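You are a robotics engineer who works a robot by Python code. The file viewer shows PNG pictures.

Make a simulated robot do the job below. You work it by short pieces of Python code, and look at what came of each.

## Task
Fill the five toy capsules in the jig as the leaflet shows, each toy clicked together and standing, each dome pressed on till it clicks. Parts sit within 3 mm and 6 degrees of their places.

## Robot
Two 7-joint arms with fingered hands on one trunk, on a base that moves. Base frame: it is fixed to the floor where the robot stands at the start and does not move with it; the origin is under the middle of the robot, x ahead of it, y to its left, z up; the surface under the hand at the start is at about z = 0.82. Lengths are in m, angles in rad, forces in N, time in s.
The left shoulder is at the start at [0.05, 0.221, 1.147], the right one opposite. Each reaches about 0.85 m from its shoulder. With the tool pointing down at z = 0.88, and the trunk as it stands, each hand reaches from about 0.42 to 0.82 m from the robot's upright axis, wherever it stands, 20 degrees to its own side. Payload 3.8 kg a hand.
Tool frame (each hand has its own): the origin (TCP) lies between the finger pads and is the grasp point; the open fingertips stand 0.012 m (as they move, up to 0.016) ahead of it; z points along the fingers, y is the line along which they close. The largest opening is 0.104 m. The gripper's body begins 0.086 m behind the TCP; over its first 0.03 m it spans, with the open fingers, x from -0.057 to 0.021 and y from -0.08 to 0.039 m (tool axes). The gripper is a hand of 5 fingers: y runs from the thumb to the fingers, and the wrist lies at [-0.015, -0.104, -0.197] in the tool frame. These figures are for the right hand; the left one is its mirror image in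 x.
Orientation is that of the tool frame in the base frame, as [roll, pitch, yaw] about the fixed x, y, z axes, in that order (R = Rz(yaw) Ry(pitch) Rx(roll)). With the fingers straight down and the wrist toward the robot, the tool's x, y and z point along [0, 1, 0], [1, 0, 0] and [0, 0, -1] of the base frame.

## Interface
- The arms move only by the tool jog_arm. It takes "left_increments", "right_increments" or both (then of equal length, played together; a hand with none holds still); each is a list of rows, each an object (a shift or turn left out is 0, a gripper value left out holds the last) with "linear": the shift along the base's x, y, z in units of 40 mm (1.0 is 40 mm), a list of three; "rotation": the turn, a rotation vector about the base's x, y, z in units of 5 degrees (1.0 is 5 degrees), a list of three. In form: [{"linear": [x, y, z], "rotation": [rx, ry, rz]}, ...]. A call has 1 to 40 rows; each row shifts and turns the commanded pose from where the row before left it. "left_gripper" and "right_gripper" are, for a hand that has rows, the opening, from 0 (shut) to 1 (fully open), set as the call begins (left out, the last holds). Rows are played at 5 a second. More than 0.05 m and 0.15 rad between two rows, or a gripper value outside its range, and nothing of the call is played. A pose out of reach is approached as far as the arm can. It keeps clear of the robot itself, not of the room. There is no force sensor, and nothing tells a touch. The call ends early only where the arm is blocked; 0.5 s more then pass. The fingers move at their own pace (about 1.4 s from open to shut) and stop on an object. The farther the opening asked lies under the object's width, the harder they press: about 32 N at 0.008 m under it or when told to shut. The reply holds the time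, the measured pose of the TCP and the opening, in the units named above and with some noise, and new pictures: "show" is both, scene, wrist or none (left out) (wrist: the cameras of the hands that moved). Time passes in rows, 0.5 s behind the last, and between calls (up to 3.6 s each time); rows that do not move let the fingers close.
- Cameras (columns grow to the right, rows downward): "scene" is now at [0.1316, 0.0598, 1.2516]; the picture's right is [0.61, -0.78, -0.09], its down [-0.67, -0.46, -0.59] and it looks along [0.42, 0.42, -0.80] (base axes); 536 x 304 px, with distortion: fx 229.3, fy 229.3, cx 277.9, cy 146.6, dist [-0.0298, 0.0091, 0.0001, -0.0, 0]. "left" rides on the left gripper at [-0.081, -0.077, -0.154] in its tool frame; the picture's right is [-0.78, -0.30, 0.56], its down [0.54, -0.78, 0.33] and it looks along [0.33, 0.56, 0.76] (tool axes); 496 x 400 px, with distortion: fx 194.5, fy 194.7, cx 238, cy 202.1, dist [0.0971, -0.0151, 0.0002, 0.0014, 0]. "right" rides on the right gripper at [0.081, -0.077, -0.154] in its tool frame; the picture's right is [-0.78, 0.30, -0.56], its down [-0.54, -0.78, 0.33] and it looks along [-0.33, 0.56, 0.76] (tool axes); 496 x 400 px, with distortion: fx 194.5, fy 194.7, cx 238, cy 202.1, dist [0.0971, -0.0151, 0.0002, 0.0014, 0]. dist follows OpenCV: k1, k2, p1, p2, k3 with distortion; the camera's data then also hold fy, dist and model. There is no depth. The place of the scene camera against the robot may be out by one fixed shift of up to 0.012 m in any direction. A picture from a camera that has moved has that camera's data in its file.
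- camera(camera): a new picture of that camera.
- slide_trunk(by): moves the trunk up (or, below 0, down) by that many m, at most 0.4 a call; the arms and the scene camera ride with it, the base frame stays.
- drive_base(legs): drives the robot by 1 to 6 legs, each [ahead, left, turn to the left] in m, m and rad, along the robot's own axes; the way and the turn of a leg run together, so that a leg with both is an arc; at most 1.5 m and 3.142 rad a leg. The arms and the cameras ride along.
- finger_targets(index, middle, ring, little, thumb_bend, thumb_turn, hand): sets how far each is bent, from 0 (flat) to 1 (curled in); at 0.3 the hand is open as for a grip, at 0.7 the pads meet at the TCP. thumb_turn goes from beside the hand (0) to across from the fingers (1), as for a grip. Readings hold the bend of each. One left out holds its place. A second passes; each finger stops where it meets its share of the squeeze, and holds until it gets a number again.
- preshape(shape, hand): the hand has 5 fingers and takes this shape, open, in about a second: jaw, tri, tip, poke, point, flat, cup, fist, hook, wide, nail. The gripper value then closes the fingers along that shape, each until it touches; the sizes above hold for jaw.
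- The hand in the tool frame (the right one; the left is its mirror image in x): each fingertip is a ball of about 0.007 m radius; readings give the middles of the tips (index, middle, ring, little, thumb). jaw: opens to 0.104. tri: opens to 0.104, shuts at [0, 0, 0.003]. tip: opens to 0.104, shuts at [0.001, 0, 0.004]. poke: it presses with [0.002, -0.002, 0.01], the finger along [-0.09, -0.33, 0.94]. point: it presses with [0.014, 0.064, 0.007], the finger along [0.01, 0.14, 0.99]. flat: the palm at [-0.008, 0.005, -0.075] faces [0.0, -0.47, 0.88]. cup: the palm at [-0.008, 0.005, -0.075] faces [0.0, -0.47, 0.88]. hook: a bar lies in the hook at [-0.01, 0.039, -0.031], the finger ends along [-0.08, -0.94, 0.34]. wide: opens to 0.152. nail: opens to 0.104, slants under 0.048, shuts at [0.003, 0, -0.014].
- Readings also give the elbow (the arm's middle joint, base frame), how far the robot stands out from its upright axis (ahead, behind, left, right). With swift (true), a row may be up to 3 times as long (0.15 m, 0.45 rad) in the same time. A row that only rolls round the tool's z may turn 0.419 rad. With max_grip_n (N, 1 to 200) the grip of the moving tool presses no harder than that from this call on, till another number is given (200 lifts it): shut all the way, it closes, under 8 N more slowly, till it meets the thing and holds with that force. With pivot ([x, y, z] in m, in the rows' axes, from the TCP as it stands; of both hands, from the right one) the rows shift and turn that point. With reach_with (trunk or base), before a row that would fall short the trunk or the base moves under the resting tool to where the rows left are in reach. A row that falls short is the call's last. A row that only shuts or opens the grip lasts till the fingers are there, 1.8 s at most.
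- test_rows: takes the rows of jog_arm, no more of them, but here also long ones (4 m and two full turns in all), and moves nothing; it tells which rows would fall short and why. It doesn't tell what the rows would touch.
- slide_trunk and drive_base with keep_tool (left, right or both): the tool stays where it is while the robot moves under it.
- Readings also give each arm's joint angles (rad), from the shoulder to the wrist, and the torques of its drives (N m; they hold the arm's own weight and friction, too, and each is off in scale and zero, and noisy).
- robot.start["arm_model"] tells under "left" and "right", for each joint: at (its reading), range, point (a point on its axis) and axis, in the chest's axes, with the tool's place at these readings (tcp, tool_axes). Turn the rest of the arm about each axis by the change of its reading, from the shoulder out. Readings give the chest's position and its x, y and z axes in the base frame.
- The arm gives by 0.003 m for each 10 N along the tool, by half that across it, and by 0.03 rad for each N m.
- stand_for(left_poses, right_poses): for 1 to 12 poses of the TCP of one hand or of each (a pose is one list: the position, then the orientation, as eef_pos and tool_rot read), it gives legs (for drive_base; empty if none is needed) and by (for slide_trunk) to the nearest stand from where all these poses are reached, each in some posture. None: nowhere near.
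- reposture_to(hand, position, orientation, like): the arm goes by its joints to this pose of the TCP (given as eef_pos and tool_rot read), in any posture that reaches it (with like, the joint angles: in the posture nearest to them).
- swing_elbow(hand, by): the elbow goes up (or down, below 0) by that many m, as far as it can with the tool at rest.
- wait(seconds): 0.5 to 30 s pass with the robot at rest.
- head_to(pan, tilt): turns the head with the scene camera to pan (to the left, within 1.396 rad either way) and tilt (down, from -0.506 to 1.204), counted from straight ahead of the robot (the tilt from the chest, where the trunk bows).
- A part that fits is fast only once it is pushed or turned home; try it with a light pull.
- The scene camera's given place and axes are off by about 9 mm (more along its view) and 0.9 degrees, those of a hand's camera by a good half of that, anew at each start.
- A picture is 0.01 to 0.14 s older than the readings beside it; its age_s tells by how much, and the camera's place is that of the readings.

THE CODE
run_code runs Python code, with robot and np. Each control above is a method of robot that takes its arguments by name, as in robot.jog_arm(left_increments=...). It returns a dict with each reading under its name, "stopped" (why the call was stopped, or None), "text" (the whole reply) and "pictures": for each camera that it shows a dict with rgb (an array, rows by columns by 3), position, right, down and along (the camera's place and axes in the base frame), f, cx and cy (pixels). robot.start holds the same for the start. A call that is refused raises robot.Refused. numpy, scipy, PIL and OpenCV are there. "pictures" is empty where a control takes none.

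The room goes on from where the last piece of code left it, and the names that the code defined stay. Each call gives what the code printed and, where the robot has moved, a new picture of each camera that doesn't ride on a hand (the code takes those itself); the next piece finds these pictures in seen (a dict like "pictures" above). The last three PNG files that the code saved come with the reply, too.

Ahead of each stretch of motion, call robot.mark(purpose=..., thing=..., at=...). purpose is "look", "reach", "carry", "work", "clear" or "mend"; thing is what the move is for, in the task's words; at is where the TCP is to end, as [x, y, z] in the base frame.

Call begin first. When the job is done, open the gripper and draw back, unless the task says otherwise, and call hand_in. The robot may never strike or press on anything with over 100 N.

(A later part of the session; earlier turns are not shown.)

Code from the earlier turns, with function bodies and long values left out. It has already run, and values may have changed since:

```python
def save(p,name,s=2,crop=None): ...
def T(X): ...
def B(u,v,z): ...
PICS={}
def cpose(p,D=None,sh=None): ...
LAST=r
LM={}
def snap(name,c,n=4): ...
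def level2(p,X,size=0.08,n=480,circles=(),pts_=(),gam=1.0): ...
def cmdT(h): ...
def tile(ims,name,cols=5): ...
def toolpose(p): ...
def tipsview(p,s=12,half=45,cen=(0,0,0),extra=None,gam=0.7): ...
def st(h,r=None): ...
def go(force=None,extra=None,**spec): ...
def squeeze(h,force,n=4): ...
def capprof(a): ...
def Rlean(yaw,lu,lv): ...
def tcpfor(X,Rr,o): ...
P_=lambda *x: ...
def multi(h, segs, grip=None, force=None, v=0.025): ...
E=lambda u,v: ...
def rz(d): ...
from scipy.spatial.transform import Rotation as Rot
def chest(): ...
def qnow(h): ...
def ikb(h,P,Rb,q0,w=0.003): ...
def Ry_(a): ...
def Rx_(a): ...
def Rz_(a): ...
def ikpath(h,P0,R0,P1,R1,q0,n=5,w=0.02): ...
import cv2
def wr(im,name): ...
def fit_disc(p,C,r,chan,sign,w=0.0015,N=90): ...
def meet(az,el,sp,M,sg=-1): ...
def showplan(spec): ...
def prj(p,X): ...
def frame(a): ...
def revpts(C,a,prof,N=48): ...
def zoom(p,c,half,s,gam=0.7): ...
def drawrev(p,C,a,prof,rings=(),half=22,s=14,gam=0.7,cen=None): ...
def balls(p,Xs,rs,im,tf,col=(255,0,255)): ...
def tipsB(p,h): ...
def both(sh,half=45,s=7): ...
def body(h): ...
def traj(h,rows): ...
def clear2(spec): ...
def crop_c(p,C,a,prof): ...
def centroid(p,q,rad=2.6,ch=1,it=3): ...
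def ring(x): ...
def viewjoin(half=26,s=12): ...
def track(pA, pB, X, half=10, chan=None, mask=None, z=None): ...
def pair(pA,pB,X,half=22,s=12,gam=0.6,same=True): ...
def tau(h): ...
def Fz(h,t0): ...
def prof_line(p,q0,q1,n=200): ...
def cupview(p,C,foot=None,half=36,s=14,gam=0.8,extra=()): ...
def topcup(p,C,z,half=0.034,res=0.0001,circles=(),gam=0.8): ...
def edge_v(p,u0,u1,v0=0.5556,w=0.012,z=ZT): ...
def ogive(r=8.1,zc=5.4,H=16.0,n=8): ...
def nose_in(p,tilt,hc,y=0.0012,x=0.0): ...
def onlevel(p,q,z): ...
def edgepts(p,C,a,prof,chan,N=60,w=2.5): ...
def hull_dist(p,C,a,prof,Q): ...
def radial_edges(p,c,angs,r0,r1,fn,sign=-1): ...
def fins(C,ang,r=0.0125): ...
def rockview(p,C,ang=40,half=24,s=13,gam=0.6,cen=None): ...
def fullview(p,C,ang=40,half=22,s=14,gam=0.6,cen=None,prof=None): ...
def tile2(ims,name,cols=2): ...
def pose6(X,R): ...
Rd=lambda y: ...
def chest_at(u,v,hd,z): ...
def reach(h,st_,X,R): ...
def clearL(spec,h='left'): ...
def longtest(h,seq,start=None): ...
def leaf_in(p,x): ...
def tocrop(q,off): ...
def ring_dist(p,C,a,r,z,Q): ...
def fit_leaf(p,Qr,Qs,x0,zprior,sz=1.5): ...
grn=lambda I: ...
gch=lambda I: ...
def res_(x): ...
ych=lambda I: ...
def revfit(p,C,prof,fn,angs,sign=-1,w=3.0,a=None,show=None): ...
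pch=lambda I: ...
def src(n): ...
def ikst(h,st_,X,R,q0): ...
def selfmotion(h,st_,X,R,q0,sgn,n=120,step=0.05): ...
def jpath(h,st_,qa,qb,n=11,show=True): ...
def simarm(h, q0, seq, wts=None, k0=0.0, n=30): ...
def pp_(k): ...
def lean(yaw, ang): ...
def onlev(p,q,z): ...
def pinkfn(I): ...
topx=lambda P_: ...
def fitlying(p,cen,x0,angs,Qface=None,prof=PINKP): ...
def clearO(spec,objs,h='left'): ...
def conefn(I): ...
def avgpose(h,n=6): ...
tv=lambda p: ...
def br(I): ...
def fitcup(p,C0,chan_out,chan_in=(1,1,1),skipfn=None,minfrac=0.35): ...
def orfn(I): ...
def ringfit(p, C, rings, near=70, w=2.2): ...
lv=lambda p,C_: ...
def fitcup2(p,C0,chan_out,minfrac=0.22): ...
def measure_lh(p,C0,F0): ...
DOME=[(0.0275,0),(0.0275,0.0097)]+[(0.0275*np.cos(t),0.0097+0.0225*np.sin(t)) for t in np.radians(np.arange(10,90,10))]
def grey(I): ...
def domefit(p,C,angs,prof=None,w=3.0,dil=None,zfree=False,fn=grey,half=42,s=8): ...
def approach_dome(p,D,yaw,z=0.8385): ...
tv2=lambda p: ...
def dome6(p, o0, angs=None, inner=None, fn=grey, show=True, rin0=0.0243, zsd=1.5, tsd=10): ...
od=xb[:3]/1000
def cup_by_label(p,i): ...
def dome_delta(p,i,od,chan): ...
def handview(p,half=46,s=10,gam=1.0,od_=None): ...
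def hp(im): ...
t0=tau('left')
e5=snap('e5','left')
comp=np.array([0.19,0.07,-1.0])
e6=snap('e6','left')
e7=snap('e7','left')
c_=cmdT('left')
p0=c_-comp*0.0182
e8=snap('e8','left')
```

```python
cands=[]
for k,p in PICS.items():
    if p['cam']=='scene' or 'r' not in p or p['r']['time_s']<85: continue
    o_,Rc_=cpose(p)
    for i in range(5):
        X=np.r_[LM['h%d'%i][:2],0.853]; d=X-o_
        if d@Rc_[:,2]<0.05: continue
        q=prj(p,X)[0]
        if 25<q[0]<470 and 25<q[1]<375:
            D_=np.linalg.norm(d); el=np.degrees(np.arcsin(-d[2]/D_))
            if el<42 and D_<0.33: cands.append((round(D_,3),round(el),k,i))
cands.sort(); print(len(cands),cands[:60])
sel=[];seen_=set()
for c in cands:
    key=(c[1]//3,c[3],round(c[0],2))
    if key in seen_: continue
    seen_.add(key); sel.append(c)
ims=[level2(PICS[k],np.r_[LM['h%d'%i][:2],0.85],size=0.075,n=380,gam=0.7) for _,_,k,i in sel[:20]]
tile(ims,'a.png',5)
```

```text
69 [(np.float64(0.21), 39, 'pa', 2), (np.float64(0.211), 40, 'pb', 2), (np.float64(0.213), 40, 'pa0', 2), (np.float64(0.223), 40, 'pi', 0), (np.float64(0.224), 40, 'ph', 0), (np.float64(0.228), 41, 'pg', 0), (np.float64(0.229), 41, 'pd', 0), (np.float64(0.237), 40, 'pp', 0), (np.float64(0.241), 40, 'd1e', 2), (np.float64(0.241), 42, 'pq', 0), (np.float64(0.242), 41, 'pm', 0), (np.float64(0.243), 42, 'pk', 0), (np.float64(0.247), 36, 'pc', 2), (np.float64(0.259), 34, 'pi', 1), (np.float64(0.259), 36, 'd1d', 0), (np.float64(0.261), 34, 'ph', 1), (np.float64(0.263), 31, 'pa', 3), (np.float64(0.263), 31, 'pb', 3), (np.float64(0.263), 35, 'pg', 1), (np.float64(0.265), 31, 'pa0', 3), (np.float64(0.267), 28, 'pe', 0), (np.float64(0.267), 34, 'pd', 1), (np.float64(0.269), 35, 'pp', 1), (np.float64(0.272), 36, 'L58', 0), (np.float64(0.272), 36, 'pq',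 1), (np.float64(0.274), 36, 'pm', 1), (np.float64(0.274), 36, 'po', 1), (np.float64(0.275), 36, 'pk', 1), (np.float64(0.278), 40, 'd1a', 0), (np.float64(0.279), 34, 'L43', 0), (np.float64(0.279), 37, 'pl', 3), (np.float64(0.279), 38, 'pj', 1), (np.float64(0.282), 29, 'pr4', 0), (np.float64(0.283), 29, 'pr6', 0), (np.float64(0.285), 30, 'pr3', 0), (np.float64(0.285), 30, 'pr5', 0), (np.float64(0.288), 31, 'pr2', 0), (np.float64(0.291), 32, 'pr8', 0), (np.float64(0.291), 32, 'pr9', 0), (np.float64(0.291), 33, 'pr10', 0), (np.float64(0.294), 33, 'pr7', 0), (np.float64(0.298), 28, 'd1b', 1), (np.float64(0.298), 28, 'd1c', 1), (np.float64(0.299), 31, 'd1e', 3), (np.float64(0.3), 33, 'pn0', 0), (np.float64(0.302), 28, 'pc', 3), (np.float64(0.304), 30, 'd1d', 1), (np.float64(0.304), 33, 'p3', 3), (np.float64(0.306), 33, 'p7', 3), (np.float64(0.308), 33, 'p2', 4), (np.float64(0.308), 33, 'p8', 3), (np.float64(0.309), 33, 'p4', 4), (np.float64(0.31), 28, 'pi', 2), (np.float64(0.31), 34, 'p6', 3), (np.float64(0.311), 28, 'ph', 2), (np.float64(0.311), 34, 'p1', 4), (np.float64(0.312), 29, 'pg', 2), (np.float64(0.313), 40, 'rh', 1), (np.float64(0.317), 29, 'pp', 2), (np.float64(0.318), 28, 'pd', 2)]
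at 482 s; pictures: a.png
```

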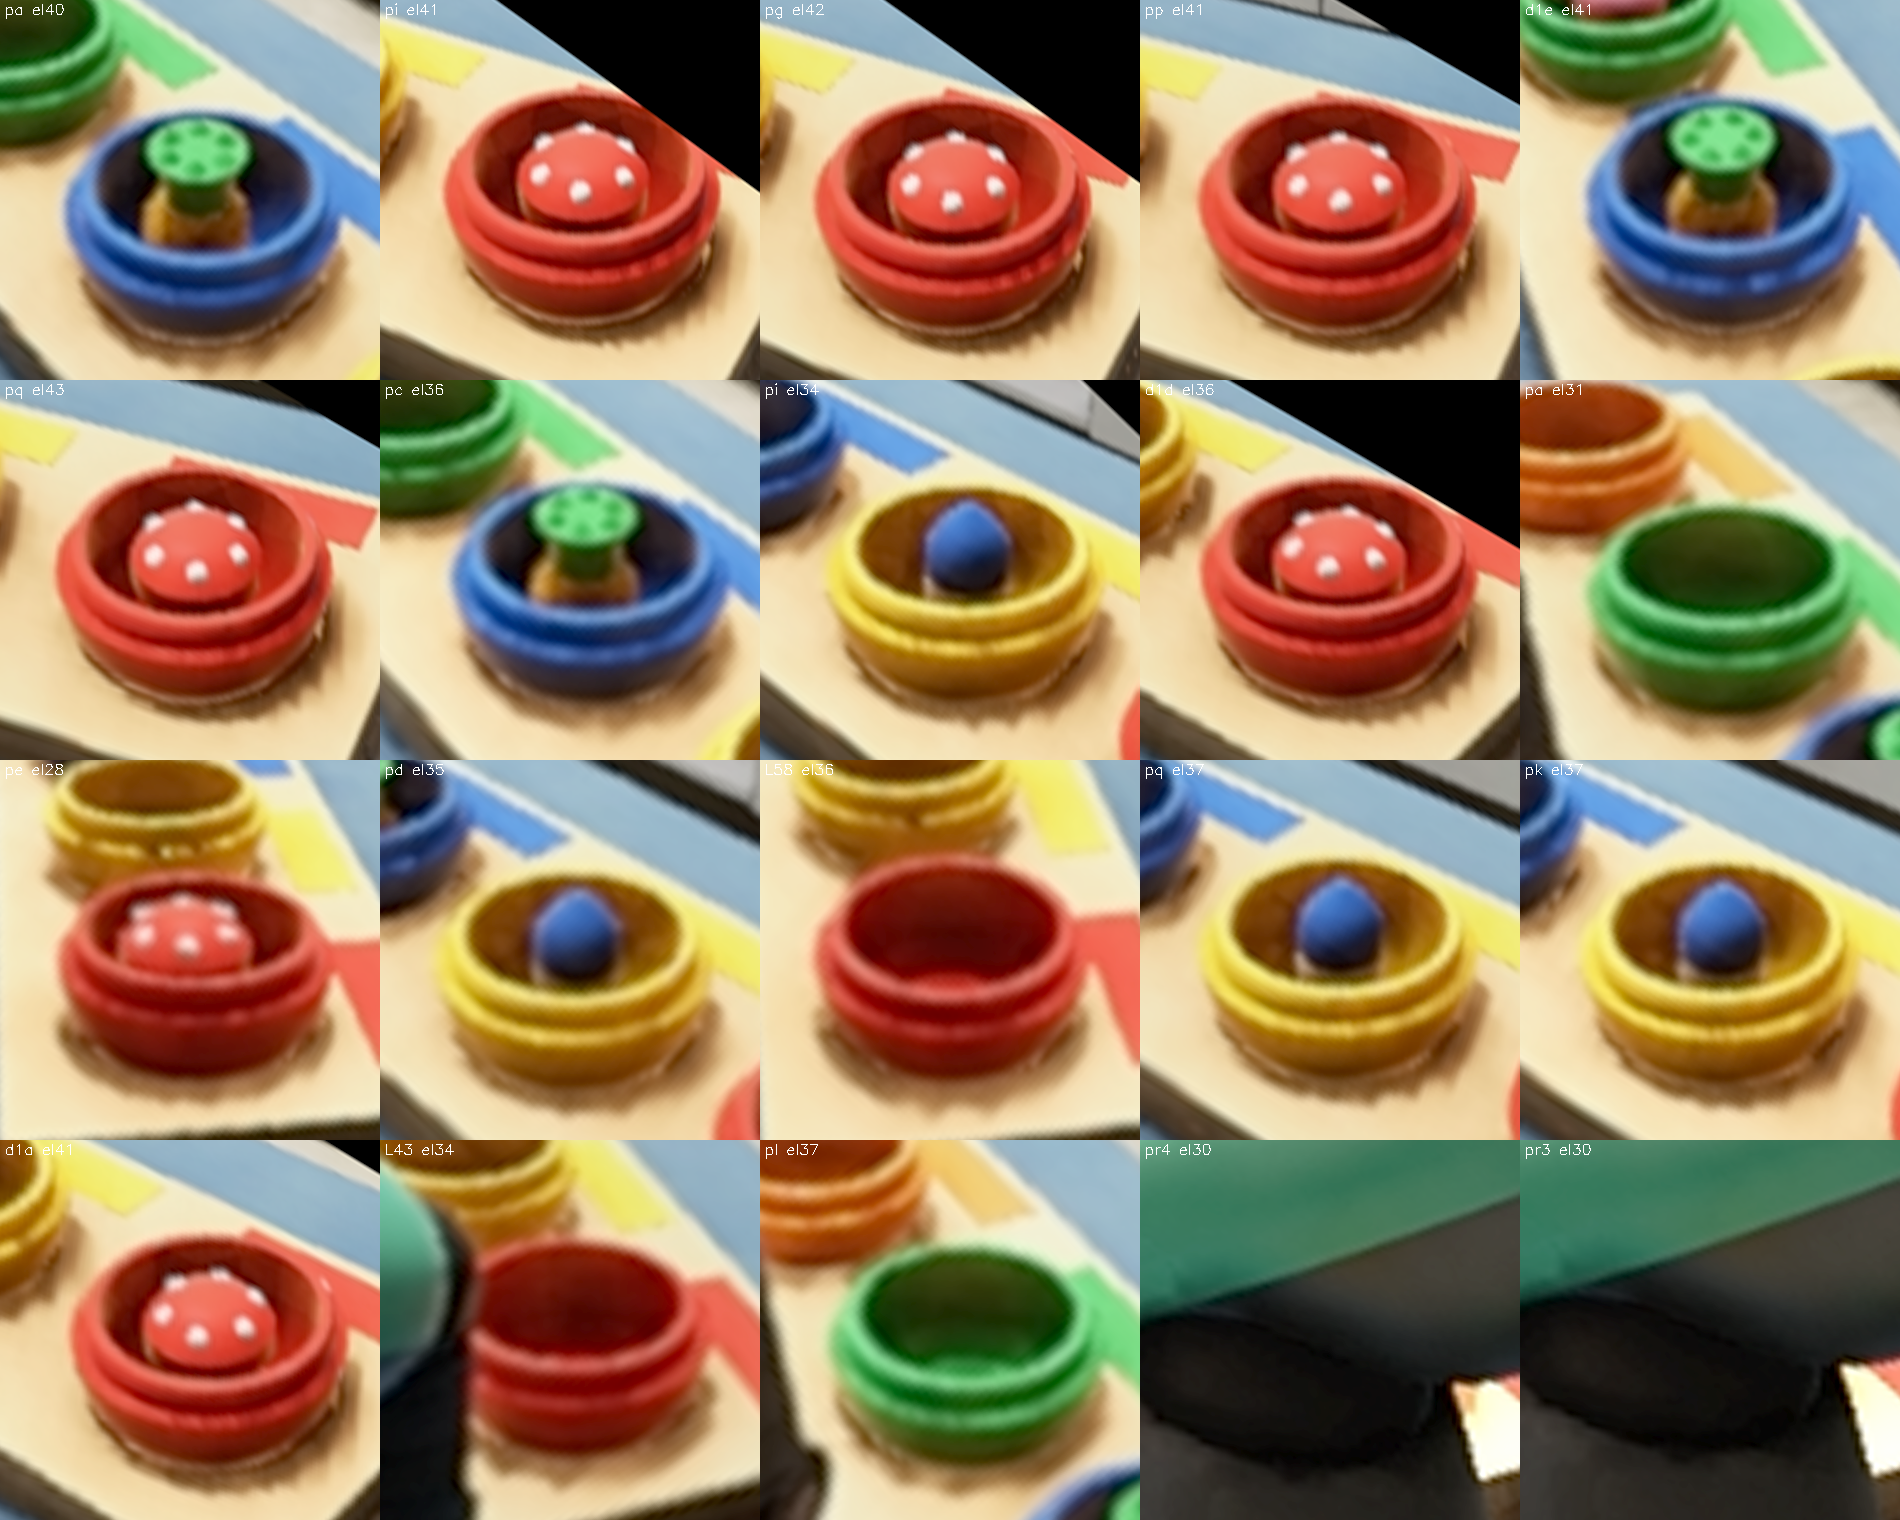

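```python
import inspect
p=snap('n1','left'); save(p,'a.png',2)
ps=snap('n1s','scene'); save(ps,'b.png',2)
im=handview(p); wr(im,'c.png') if False else None
tile([im],'c.png',1)
print(DOME)
print({k:v for k,v in LAST.items() if k not in ('pictures','text')})
```

```text
[(0.0275, 0), (0.0275, 0.0097), (np.float64(0.02708221320783572), np.float64(0.013607083997505933)), (np.float64(0.025841547071612483), np.float64(0.017395453224827547)), (np.float64(0.023815698604072063), np.float64(0.020949999999999996)), (np.float64(0.021066222185771897), np.float64(0.02416272121794713)), (np.float64(0.017676659266379832), np.float64(0.026935999970177003)), (np.float64(0.013750000000000004), np.float64(0.029185571585149866)), (np.float64(0.009405553941455893), np.float64(0.030843083967682938)), (np.float64(0.004775324885840587), np.float64(0.03185817444277468))]
{'stopped': None, 'time_s': 482.3, 'left_eef_pos': [0.3155, 0.1611, 0.8786], 'left_tool_rot': [3.139, 0.0, 0.136], 'left_grip_width': 0.0401, 'left_shape': 'tri', 'left_bend': [0.54, 0.55, 1.0, 1.0, 0.55, 1.0], 'left_fingertips': [[-0.0089, 0.0274, 0.0029], [0.0081, 0.0273, 0.0041], [0.0249, -0.0034, -0.0667], [0.0362, -0.0062, -0.07], [-0.0008, -0.031, 0.0023]], 'left_joint angles': [1.028, 0.407, -0.387, 0.73, 0.456, -0.981, 0.155], 'left_joint torques': [15.9, 3.25, 3.09, 4.93, -0.2, 0.51, 0.04], 'left_elbow': [0.2979, 0.5938, 1.0866], 'right_eef_pos': [-0.2046, 0.4216, 0.9199], 'right_tool_rot': [3.138, 0.003, 0.164], 'right_grip_width': 0.0, 'right_shape': 'tri', 'right_bend': [0.7, 0.71, 1.0, 1.0, 0.7, 1.0], 'right_fingertips': [[0.0077, 0.003, 0.0035], [-0.0086, 0.0023, 0.0045], [-0.0247, -0.0058, -0.0613], [-0.0372, -0.0067, -0.0673], [0.0, -0.0065, 0.0035]], 'right_joint angles': [1.056, 1.075, -1.246, 2.121, -2.405,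 1.105, -2.231], 'right_joint torques': [9.7, 4.15, 6.13, 2.93, -0.62, -0.43, 0.06], 'right_elbow': [-0.4854, 0.7382, 1.1386], "left joints allow a turn about the tool's z of": [0.349, -0.698], 'trunk travel left (down, up)': [-0.295, 0.162], 'robot x, y, heading': [-0.0141, 0.8846, -1.632], 'stands out': [0.764, 0.382, 0.433, 0.536], 'chest position': [-0.0113, 0.8907, 1.2215], 'chest axes': [[-0.0553, -0.9959, -0.0716], [0.9985, -0.0554, 0.0], [-0.0039, -0.0715, 0.9974]], 'head pan, tilt': [0.497, 0.85]}
at 482 s; pictures: a.png, b.png, c.png
```

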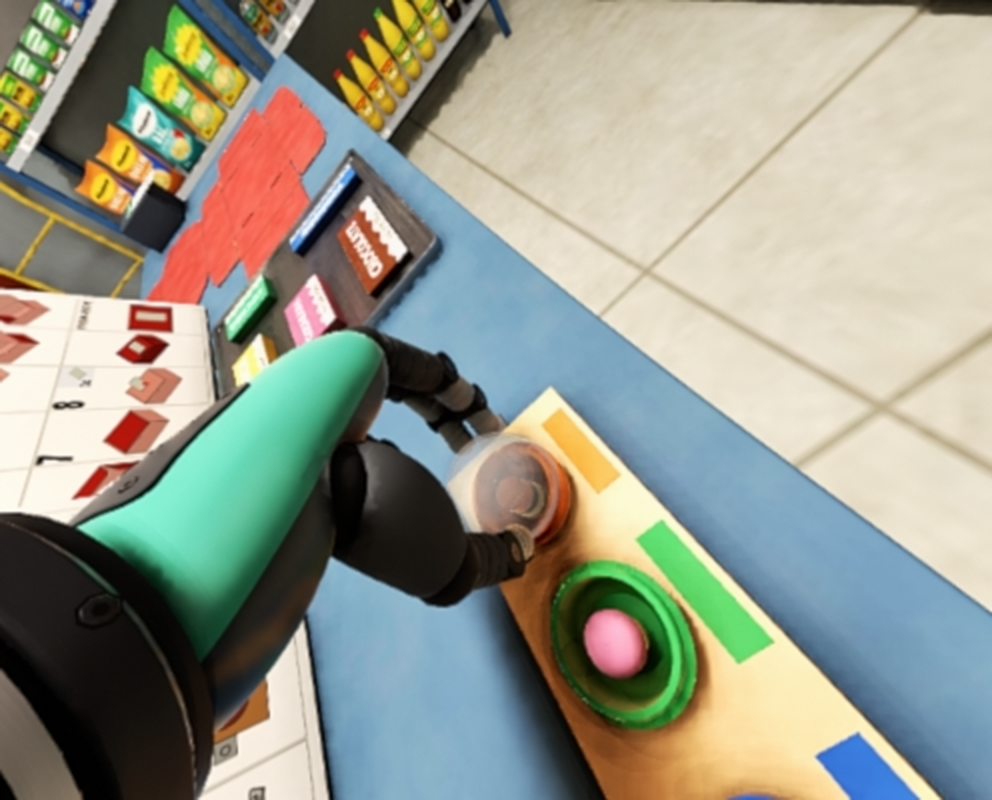

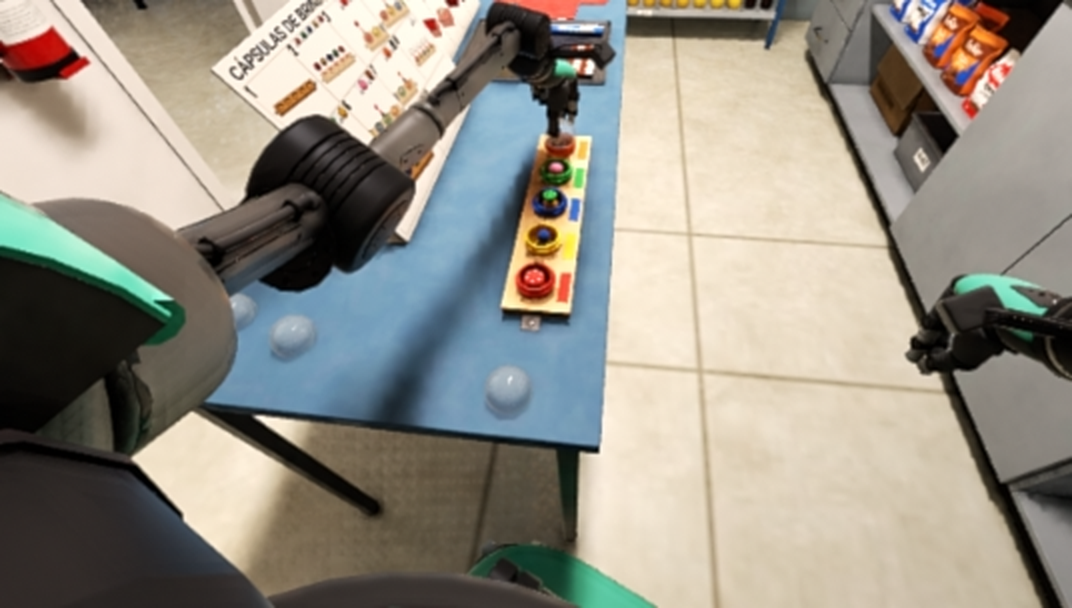

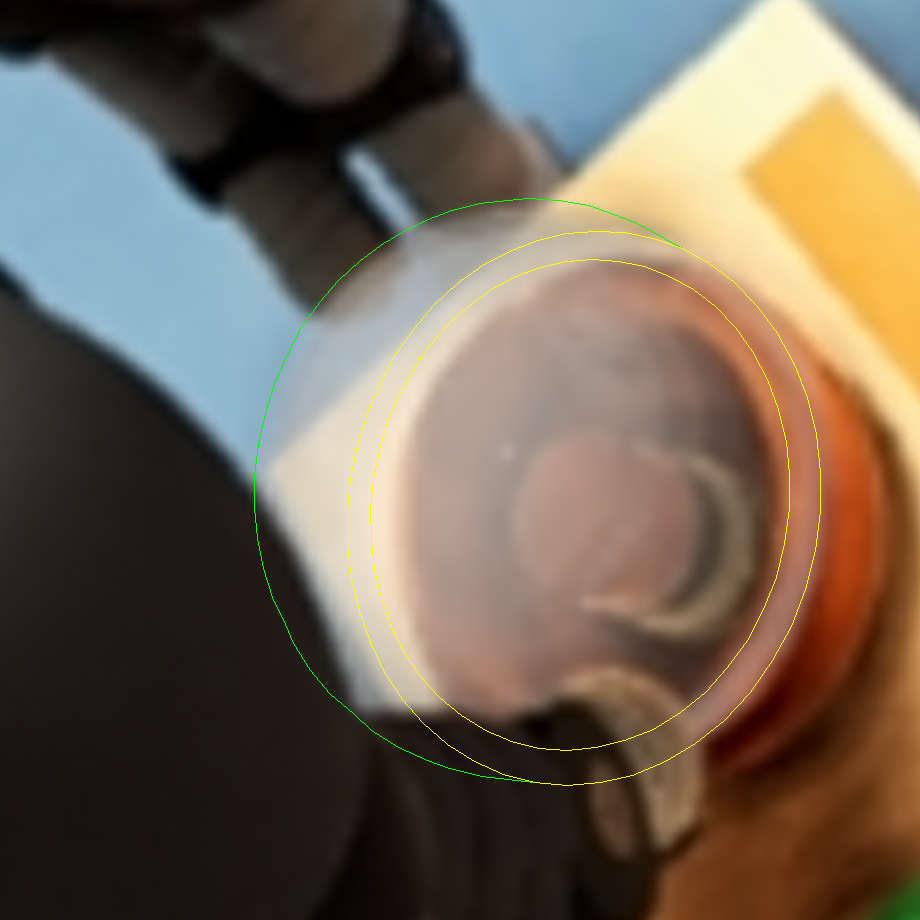

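```python
ims=[]
for n in ['d1b','d1c','d1d','d1e','e1','e2','e3','e4','e5','e6','e7','e8']:
    q=PICS[n]; t_,R_t=toolpose(q)
    print(n,'T',T(t_),'w',q['r']['left_grip_width'],[q['r']['left_fingertips'][i] for i in (0,1,4)],q['r']['time_s'],q['r']['left_joint torques'])
    ims.append(tipsview(q,s=6,half=50,cen=(0,0,0.016),gam=0.9))
tile(ims[:6],'a.png',3); tile(ims[6:],'b.png',3)
```

```text
d1b T [0.5548 0.3817 0.8394] w 0.0679 [[-0.0096, 0.0401, 0.0038], [0.0089, 0.04, 0.0042], [0.0005, -0.0419, 0.003]] 463.3 [-0.11, 5.58, 6.76, 3.24, 0.03, 0.64, -0.02]
d1c T [0.5546 0.3818 0.8396] w 0.047 [[-0.0089, 0.0286, 0.0043], [0.0103, 0.0288, 0.0043], [0.0005, -0.0333, 0.0027]] 464.6 [0.06, 6.25, 6.5, 3.01, 0.01, 0.6, -0.07]
d1d T [0.5558 0.3818 0.8505] w 0.0405 [[-0.0089, 0.0274, 0.0029], [0.0087, 0.0261, 0.0036], [0.0003, -0.0307, 0.0022]] 465.7 [-0.16, 6.56, 6.59, 3.14, 0.05, 0.52, 0.02]
d1e T [0.4628 0.281  0.8536] w 0.0407 [[-0.0089, 0.0274, 0.0029], [0.0108, 0.0272, 0.0038], [0.0003, -0.0307, 0.0022]] 468.1 [5.37, 8.04, 7.62, 3.44, -0.26, 0.6, 0.05]
e1 T [0.3497 0.0517 0.8981] w 0.0404 [[-0.0089, 0.0274, 0.0029], [0.0108, 0.0272, 0.0038], [0.0003, -0.0307, 0.0022]] 471.4 [15.9, 3.29, 3.31, 5.02, -0.16, 0.63, 0.01]
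e2 T [0.3507 0.0528 0.8797] w 0.0401 [[-0.0089, 0.0274, 0.0029], [0.0081, 0.0273, 0.0041], [0.0003, -0.0307, 0.0022]] 473.0 [16.57, 2.29, 3.05, 4.21, -0.07, 0.58, -0.03]
e3 T [0.3494 0.0518 0.8753] w 0.0401 [[-0.0089, 0.0274, 0.0029], [0.0081, 0.0273, 0.0041], [-0.0004, -0.0316, 0.0033]] 474.9 [12.95, 2.61, 2.52, 2.68, -0.06, -0.06, -0.03]
e4 T [0.3506 0.0519 0.8765] w 0.04 [[-0.0089, 0.0274, 0.0029], [0.0081, 0.0273, 0.0041], [-0.0004, -0.0316, 0.0033]] 476.2 [16.53, 2.82, 2.72, 4.37, -0.13, 0.65, -0.01]
e5 T [0.3516 0.0511 0.8745] w 0.0402 [[-0.0089, 0.0274, 0.0029], [0.0081, 0.0273, 0.0041], [-0.0012, -0.0324, 0.0032]] 477.7 [12.87, 1.76, 1.9, 2.52, 0.0, 0.15, -0.03]
e6 T [0.3513 0.0521 0.8749] w 0.0406 [[-0.0089, 0.0274, 0.0029], [0.0081, 0.0273, 0.0041], [-0.0008, -0.031, 0.0023]] 478.8 [7.69, 1.76, 1.07, -0.38, -0.07, -0.8, -0.24]
e7 T [0.3509 0.0515 0.8734] w 0.0408 [[-0.0089, 0.0274, 0.0029], [0.0081, 0.0273, 0.0041], [-0.0008, -0.031, 0.0023]] 480.2 [1.99, 1.63, -0.19, -2.86, -0.26, -1.79, -0.25]
e8 T [0.3502 0.0519 0.8787] w 0.0401 [[-0.0089, 0.0274, 0.0029], [0.0081, 0.0273, 0.0041], [-0.0008, -0.031, 0.0023]] 482.3 [15.9, 3.25, 3.09, 4.93, -0.2, 0.51, 0.04]
at 482 s; pictures: a.png, b.png
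```

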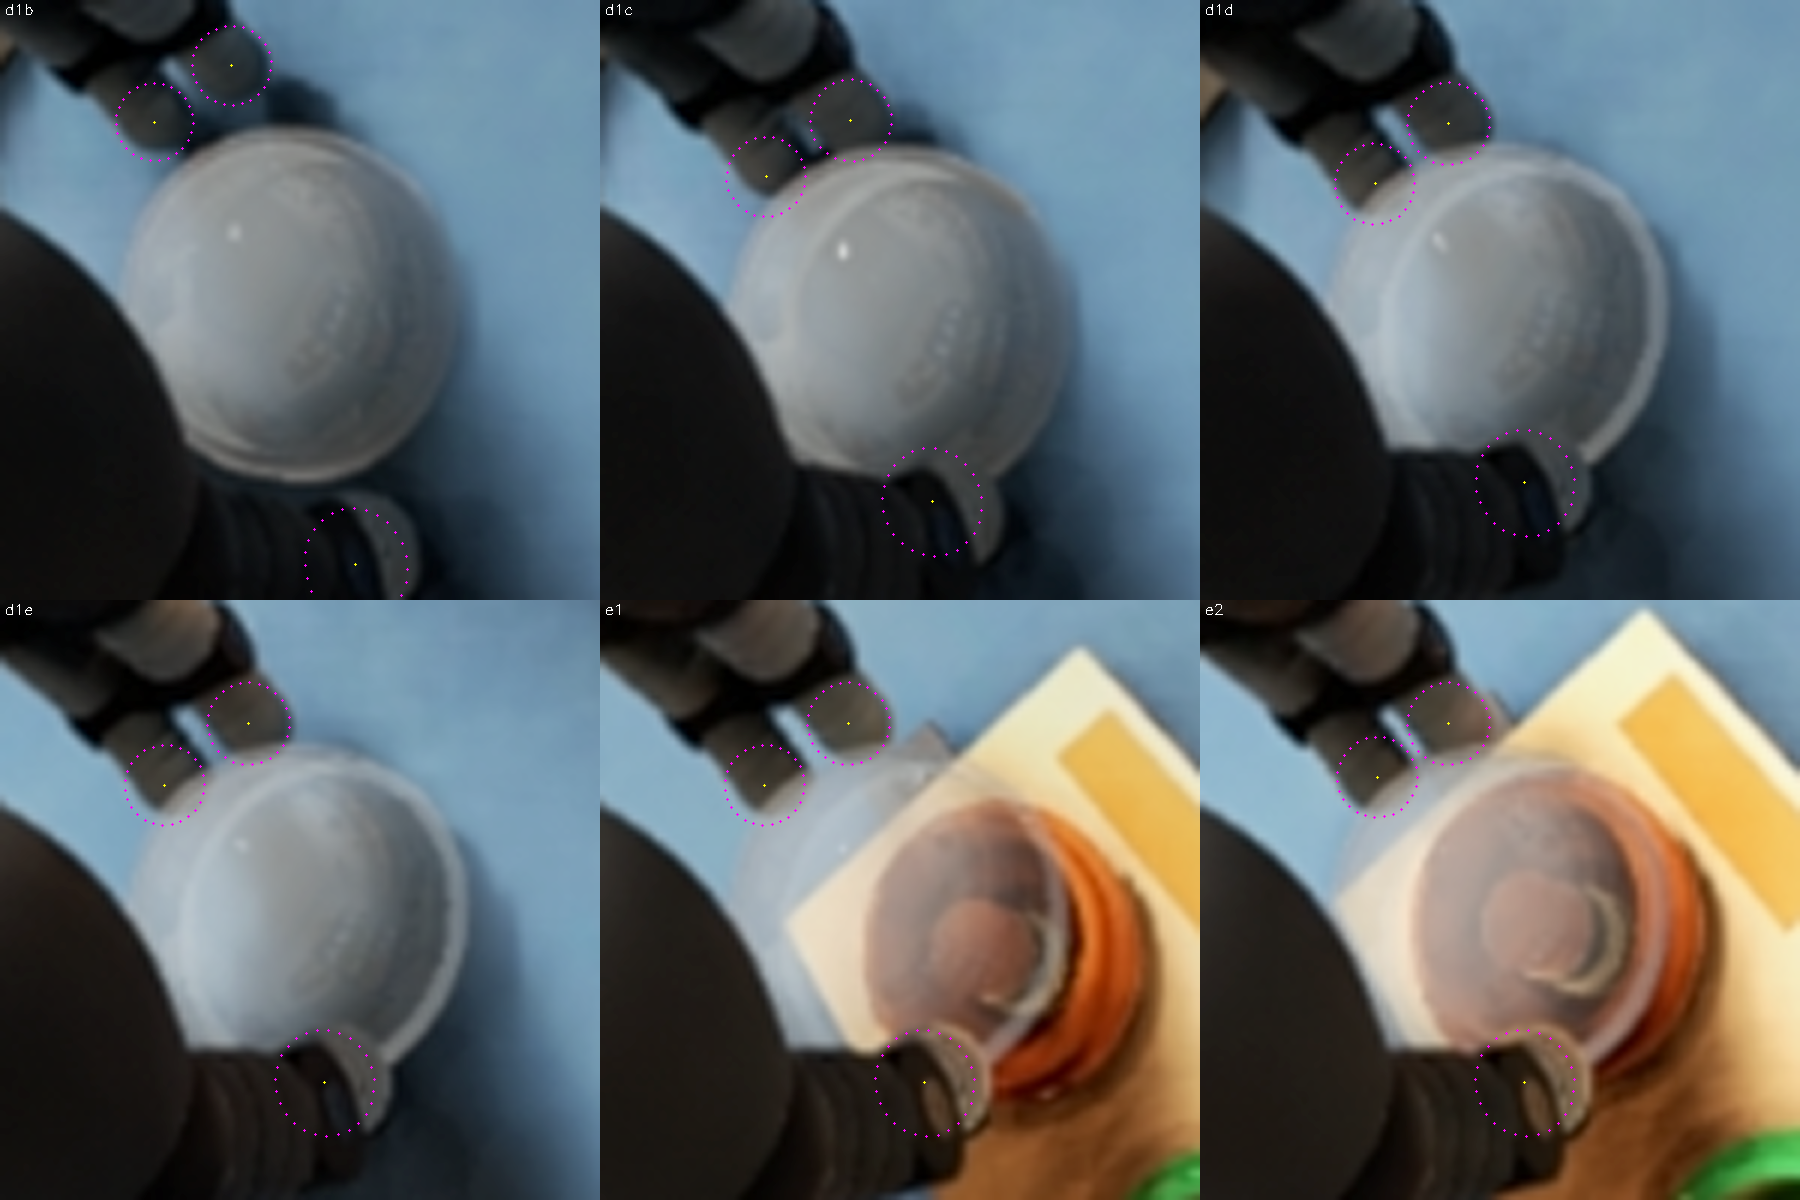

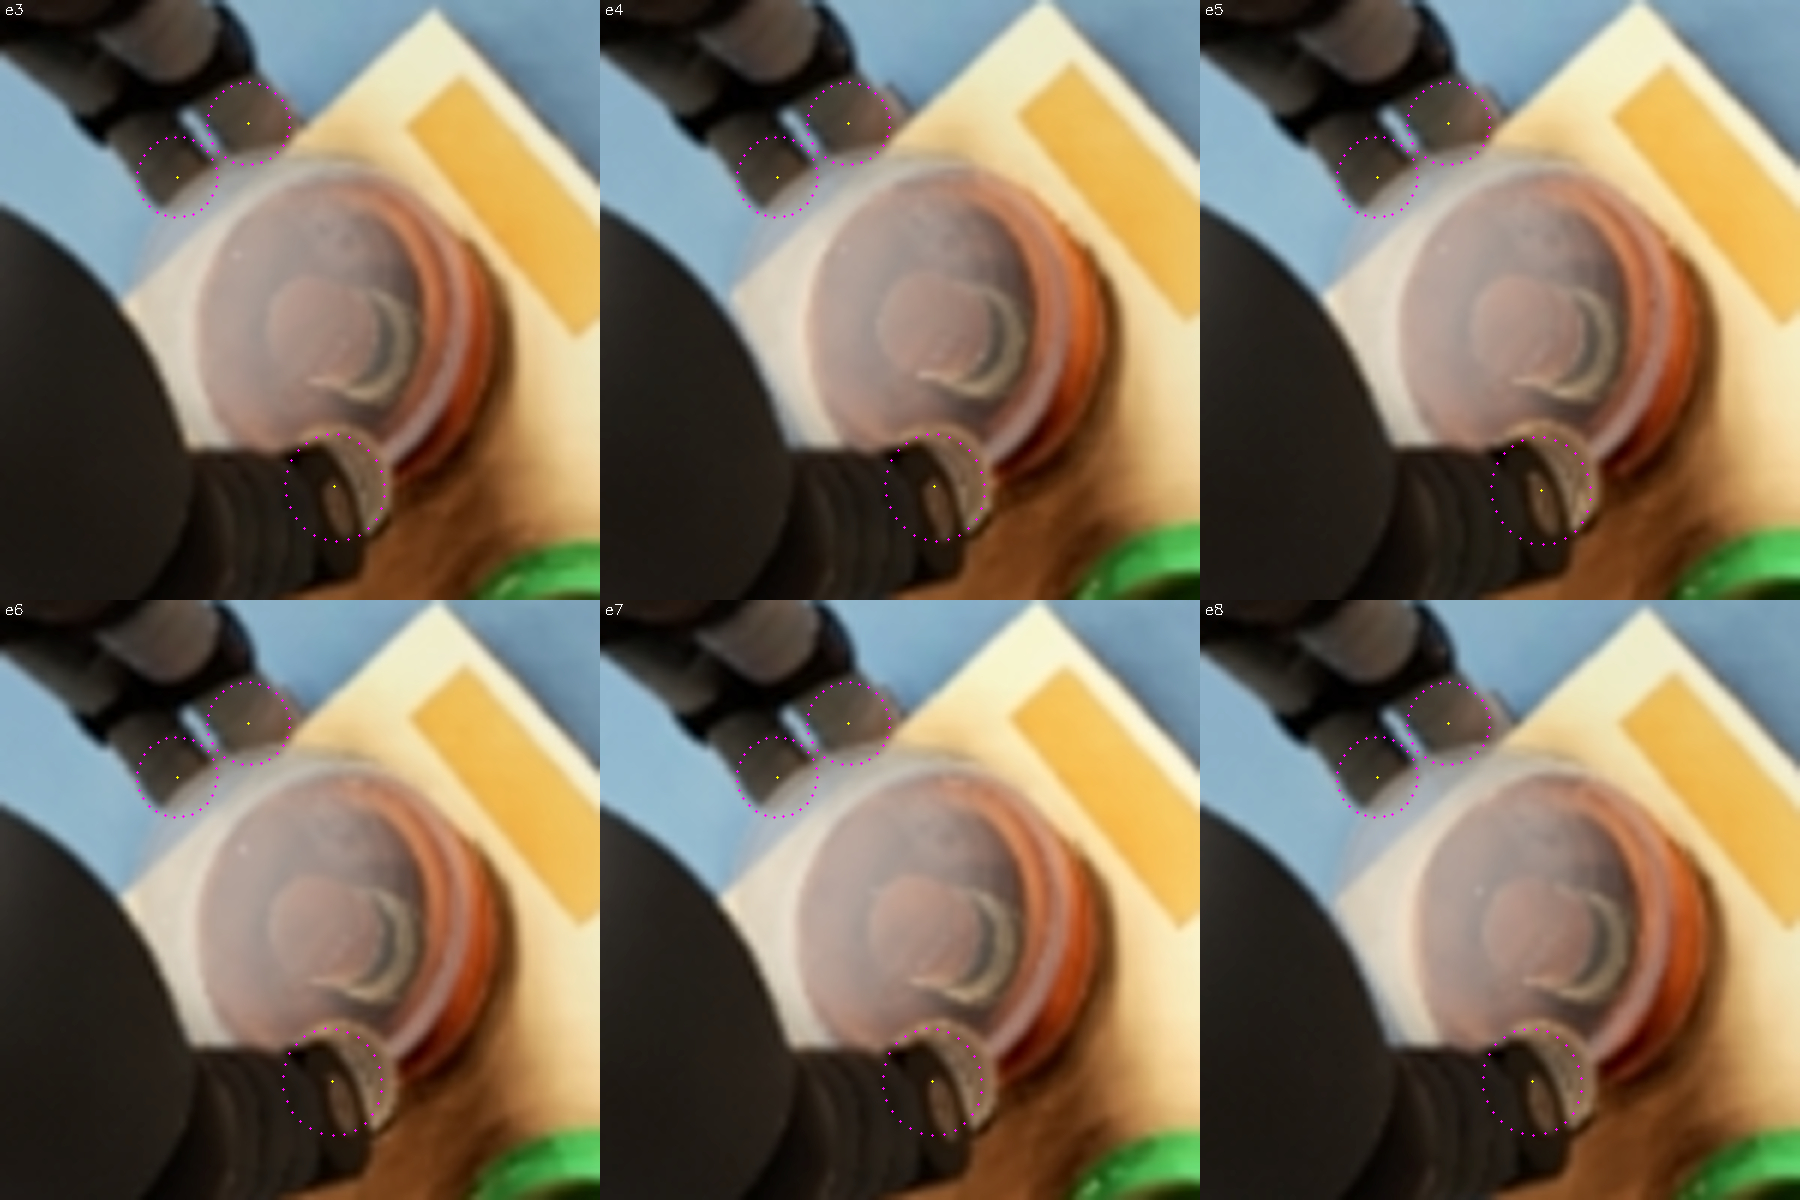

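```python
for n in ['e2','e3','e4','e5','e6','e7','e8']:
    q=PICS[n]; t_,R_t=toolpose(q)
    Rr=Rot.from_euler('xyz',q['r']['left_tool_rot']).as_matrix()
    print(n,T(t_),'tilt u,v deg',np.degrees(T(R_t[:,2])[:2]).round(2),np.degrees(T(Rr[:,2])[:2]).round(2),'chest',q['r']['chest position'],q['r']['left_joint angles'])
x,im=dome6(PICS['n1'],[0,-0.001,0.019]); 
print(cmdT('left'),comp,od)
t_,R_t=toolpose(PICS['n1']); print('tool x,y in table',T(R_t[:,0]),T(R_t[:,1]))
im2=[]
for n in ['e1','e4','e6','e7']:
    q=PICS[n]; c=prj(q,B(0.351,0.054,0.853)[None])[0]
    a,_=zoom(q,c,40,11,0.9); im2.append(a)
tile(im2,'a.png',2)
```

```text
e2 [0.3507 0.0528 0.8797] tilt u,v deg [-0.03  0.07] [0.06 0.02] chest [-0.0122, 0.8909, 1.2228] [1.033, 0.407, -0.394, 0.723, 0.461, -0.979, 0.154]
e3 [0.3494 0.0518 0.8753] tilt u,v deg [-0.04 -0.09] [-0.   -0.33] chest [-0.0124, 0.8915, 1.2229] [1.037, 0.4, -0.394, 0.698, 0.459, -0.956, 0.148]
e4 [0.3506 0.0519 0.8765] tilt u,v deg [-0.19 -0.03] [ 0.05 -0.04] chest [-0.0121, 0.8909, 1.2228] [1.03, 0.407, -0.393, 0.717, 0.461, -0.97, 0.152]
e5 [0.3516 0.0511 0.8745] tilt u,v deg [-0.1  -0.07] [-0.07 -0.08] chest [-0.0132, 0.8923, 1.2217] [1.037, 0.4, -0.393, 0.696, 0.461, -0.958, 0.145]
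e6 [0.3513 0.0521 0.8749] tilt u,v deg [-0.34 -0.38] [-0.31 -0.38] chest [-0.0126, 0.8939, 1.2222] [1.031, 0.401, -0.391, 0.698, 0.463, -0.951, 0.143]
e7 [0.3509 0.0515 0.8734] tilt u,v deg [-0.52 -0.55] [-0.44 -0.77] chest [-0.0141, 0.8941, 1.222] [1.033, 0.4, -0.387, 0.686, 0.464, -0.939, 0.138]
e8 [0.3502 0.0519 0.8787] tilt u,v deg [-0.14 -0.  ] [-0.03 -0.15] chest [-0.0113, 0.8907, 1.2215] [1.028, 0.407, -0.387, 0.73, 0.456, -0.981, 0.155]
in tool [ 1.77 -0.22 23.97] tilt x,y deg [7.7 7.9] rin 26.04 dil -0.10 rms 0.64 T [0.3519 0.0517 0.8548]
[0.3518 0.0523 0.8789] [ 0.19  0.07 -1.  ] [ 0.0001 -0.001   0.0198]
tool x,y in table [ 0.9824 -0.1867 -0.0024] [-0.1867 -0.9824  0.0005]
at 482 s; pictures: a.png
```

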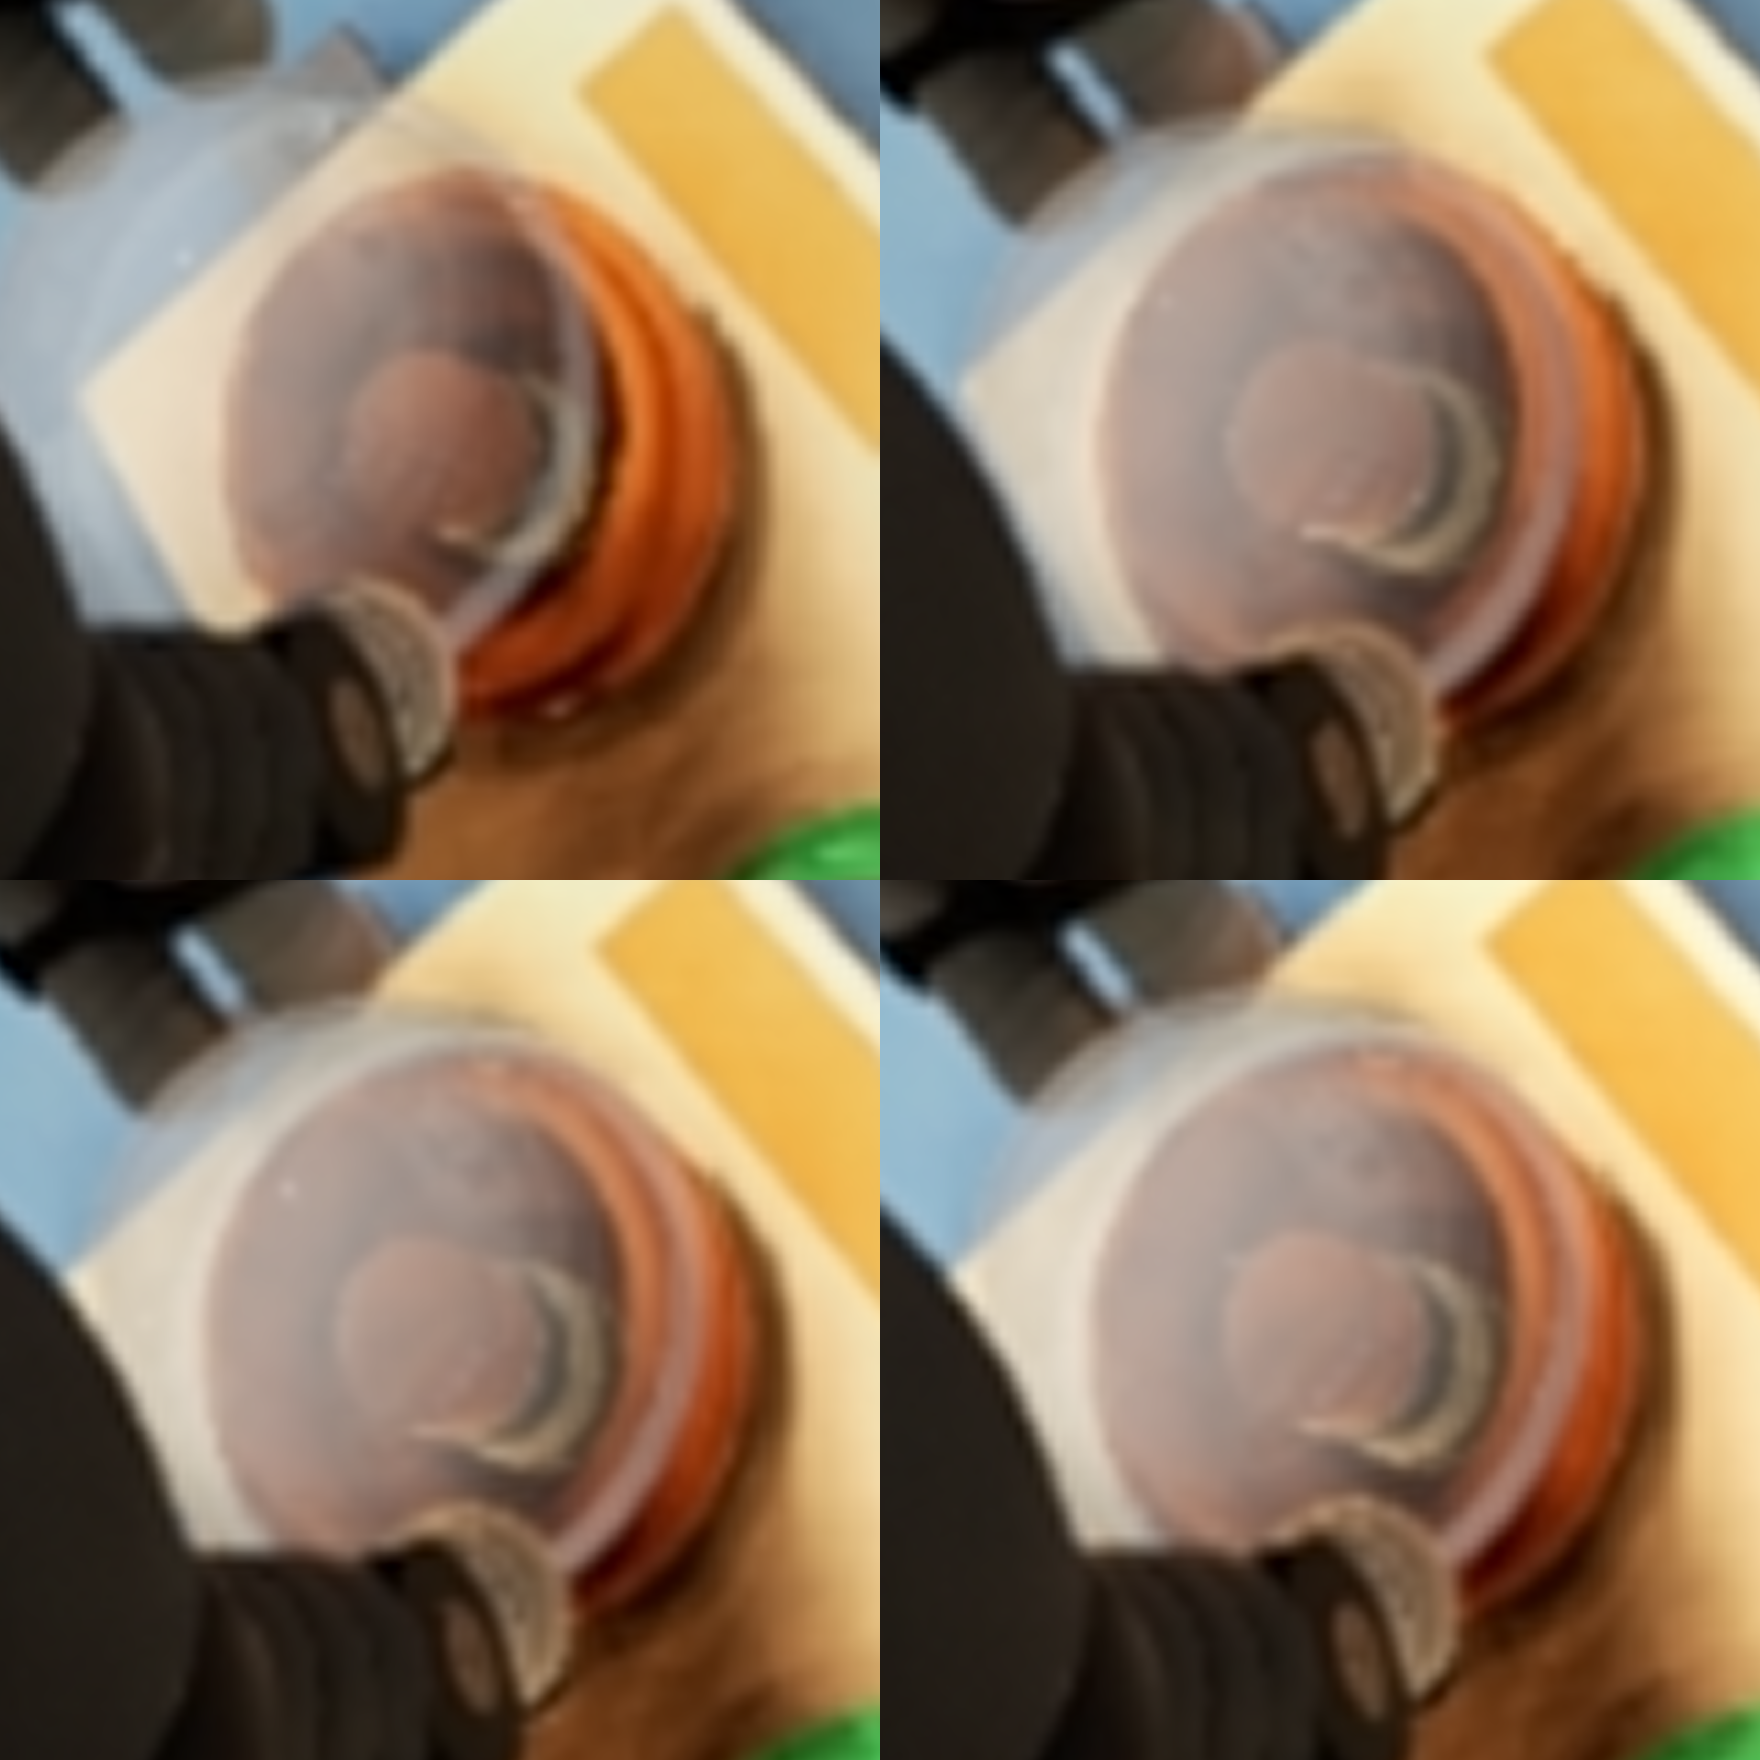

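```python
robot.mark(purpose='work',thing='dome on the orange capsule',at=[float(x) for x in B(0.3518,0.0523,0.871)])
t0=tau('left')
c0=np.array([0.3518+0.0006,0.0523+0.0002,0.8710])
def wig(name,pts,n=3):
    multi('left',[([tuple(x) for x in pts],None,n)])
    q=snap(name,'left'); print('  Fz',Fz('left',t0),'tool',T(toolpose(q)[0]),'dtau',(tau('left')-t0).round(2))
    return q
d_=np.array([0.56,-0.83,0])
multi('left',[([tuple(c0)],None,4),([tuple(c0+0.003*d_)],None,4)])
q=snap('w1','left'); print('  Fz',Fz('left',t0),'tool',T(toolpose(q)[0]),'dtau',(tau('left')-t0).round(2))
def hv(q,half=40,s=11):
    t_,R_t=toolpose(q); c=prj(q,(t_+R_t@np.array([0,0,0.022]))[None])[0]; a,_=zoom(q,c,half,s,0.9); cv2.putText(a,q['name'],(4,20),0,0.7,(255,255,255),2); return a
tile([hv(PICS['e6']),hv(q)],'a.png',2)
```

```text
left T [0.353  0.0502 0.8745] yaw -100.7 tilt [-0.24 -0.27] w 0.0401 q [1.042, 0.398, -0.387, 0.682, 0.459, -0.951, 0.136] t 484.1 ('err', array([-1. ,  0.2,  3.5]))
  Fz 3.4 tool [0.353  0.0502 0.8745] dtau [-1.64 -0.39 -0.61 -1.94  0.02 -0.26 -0.13]
at 484 s; pictures: scene, a.png
```

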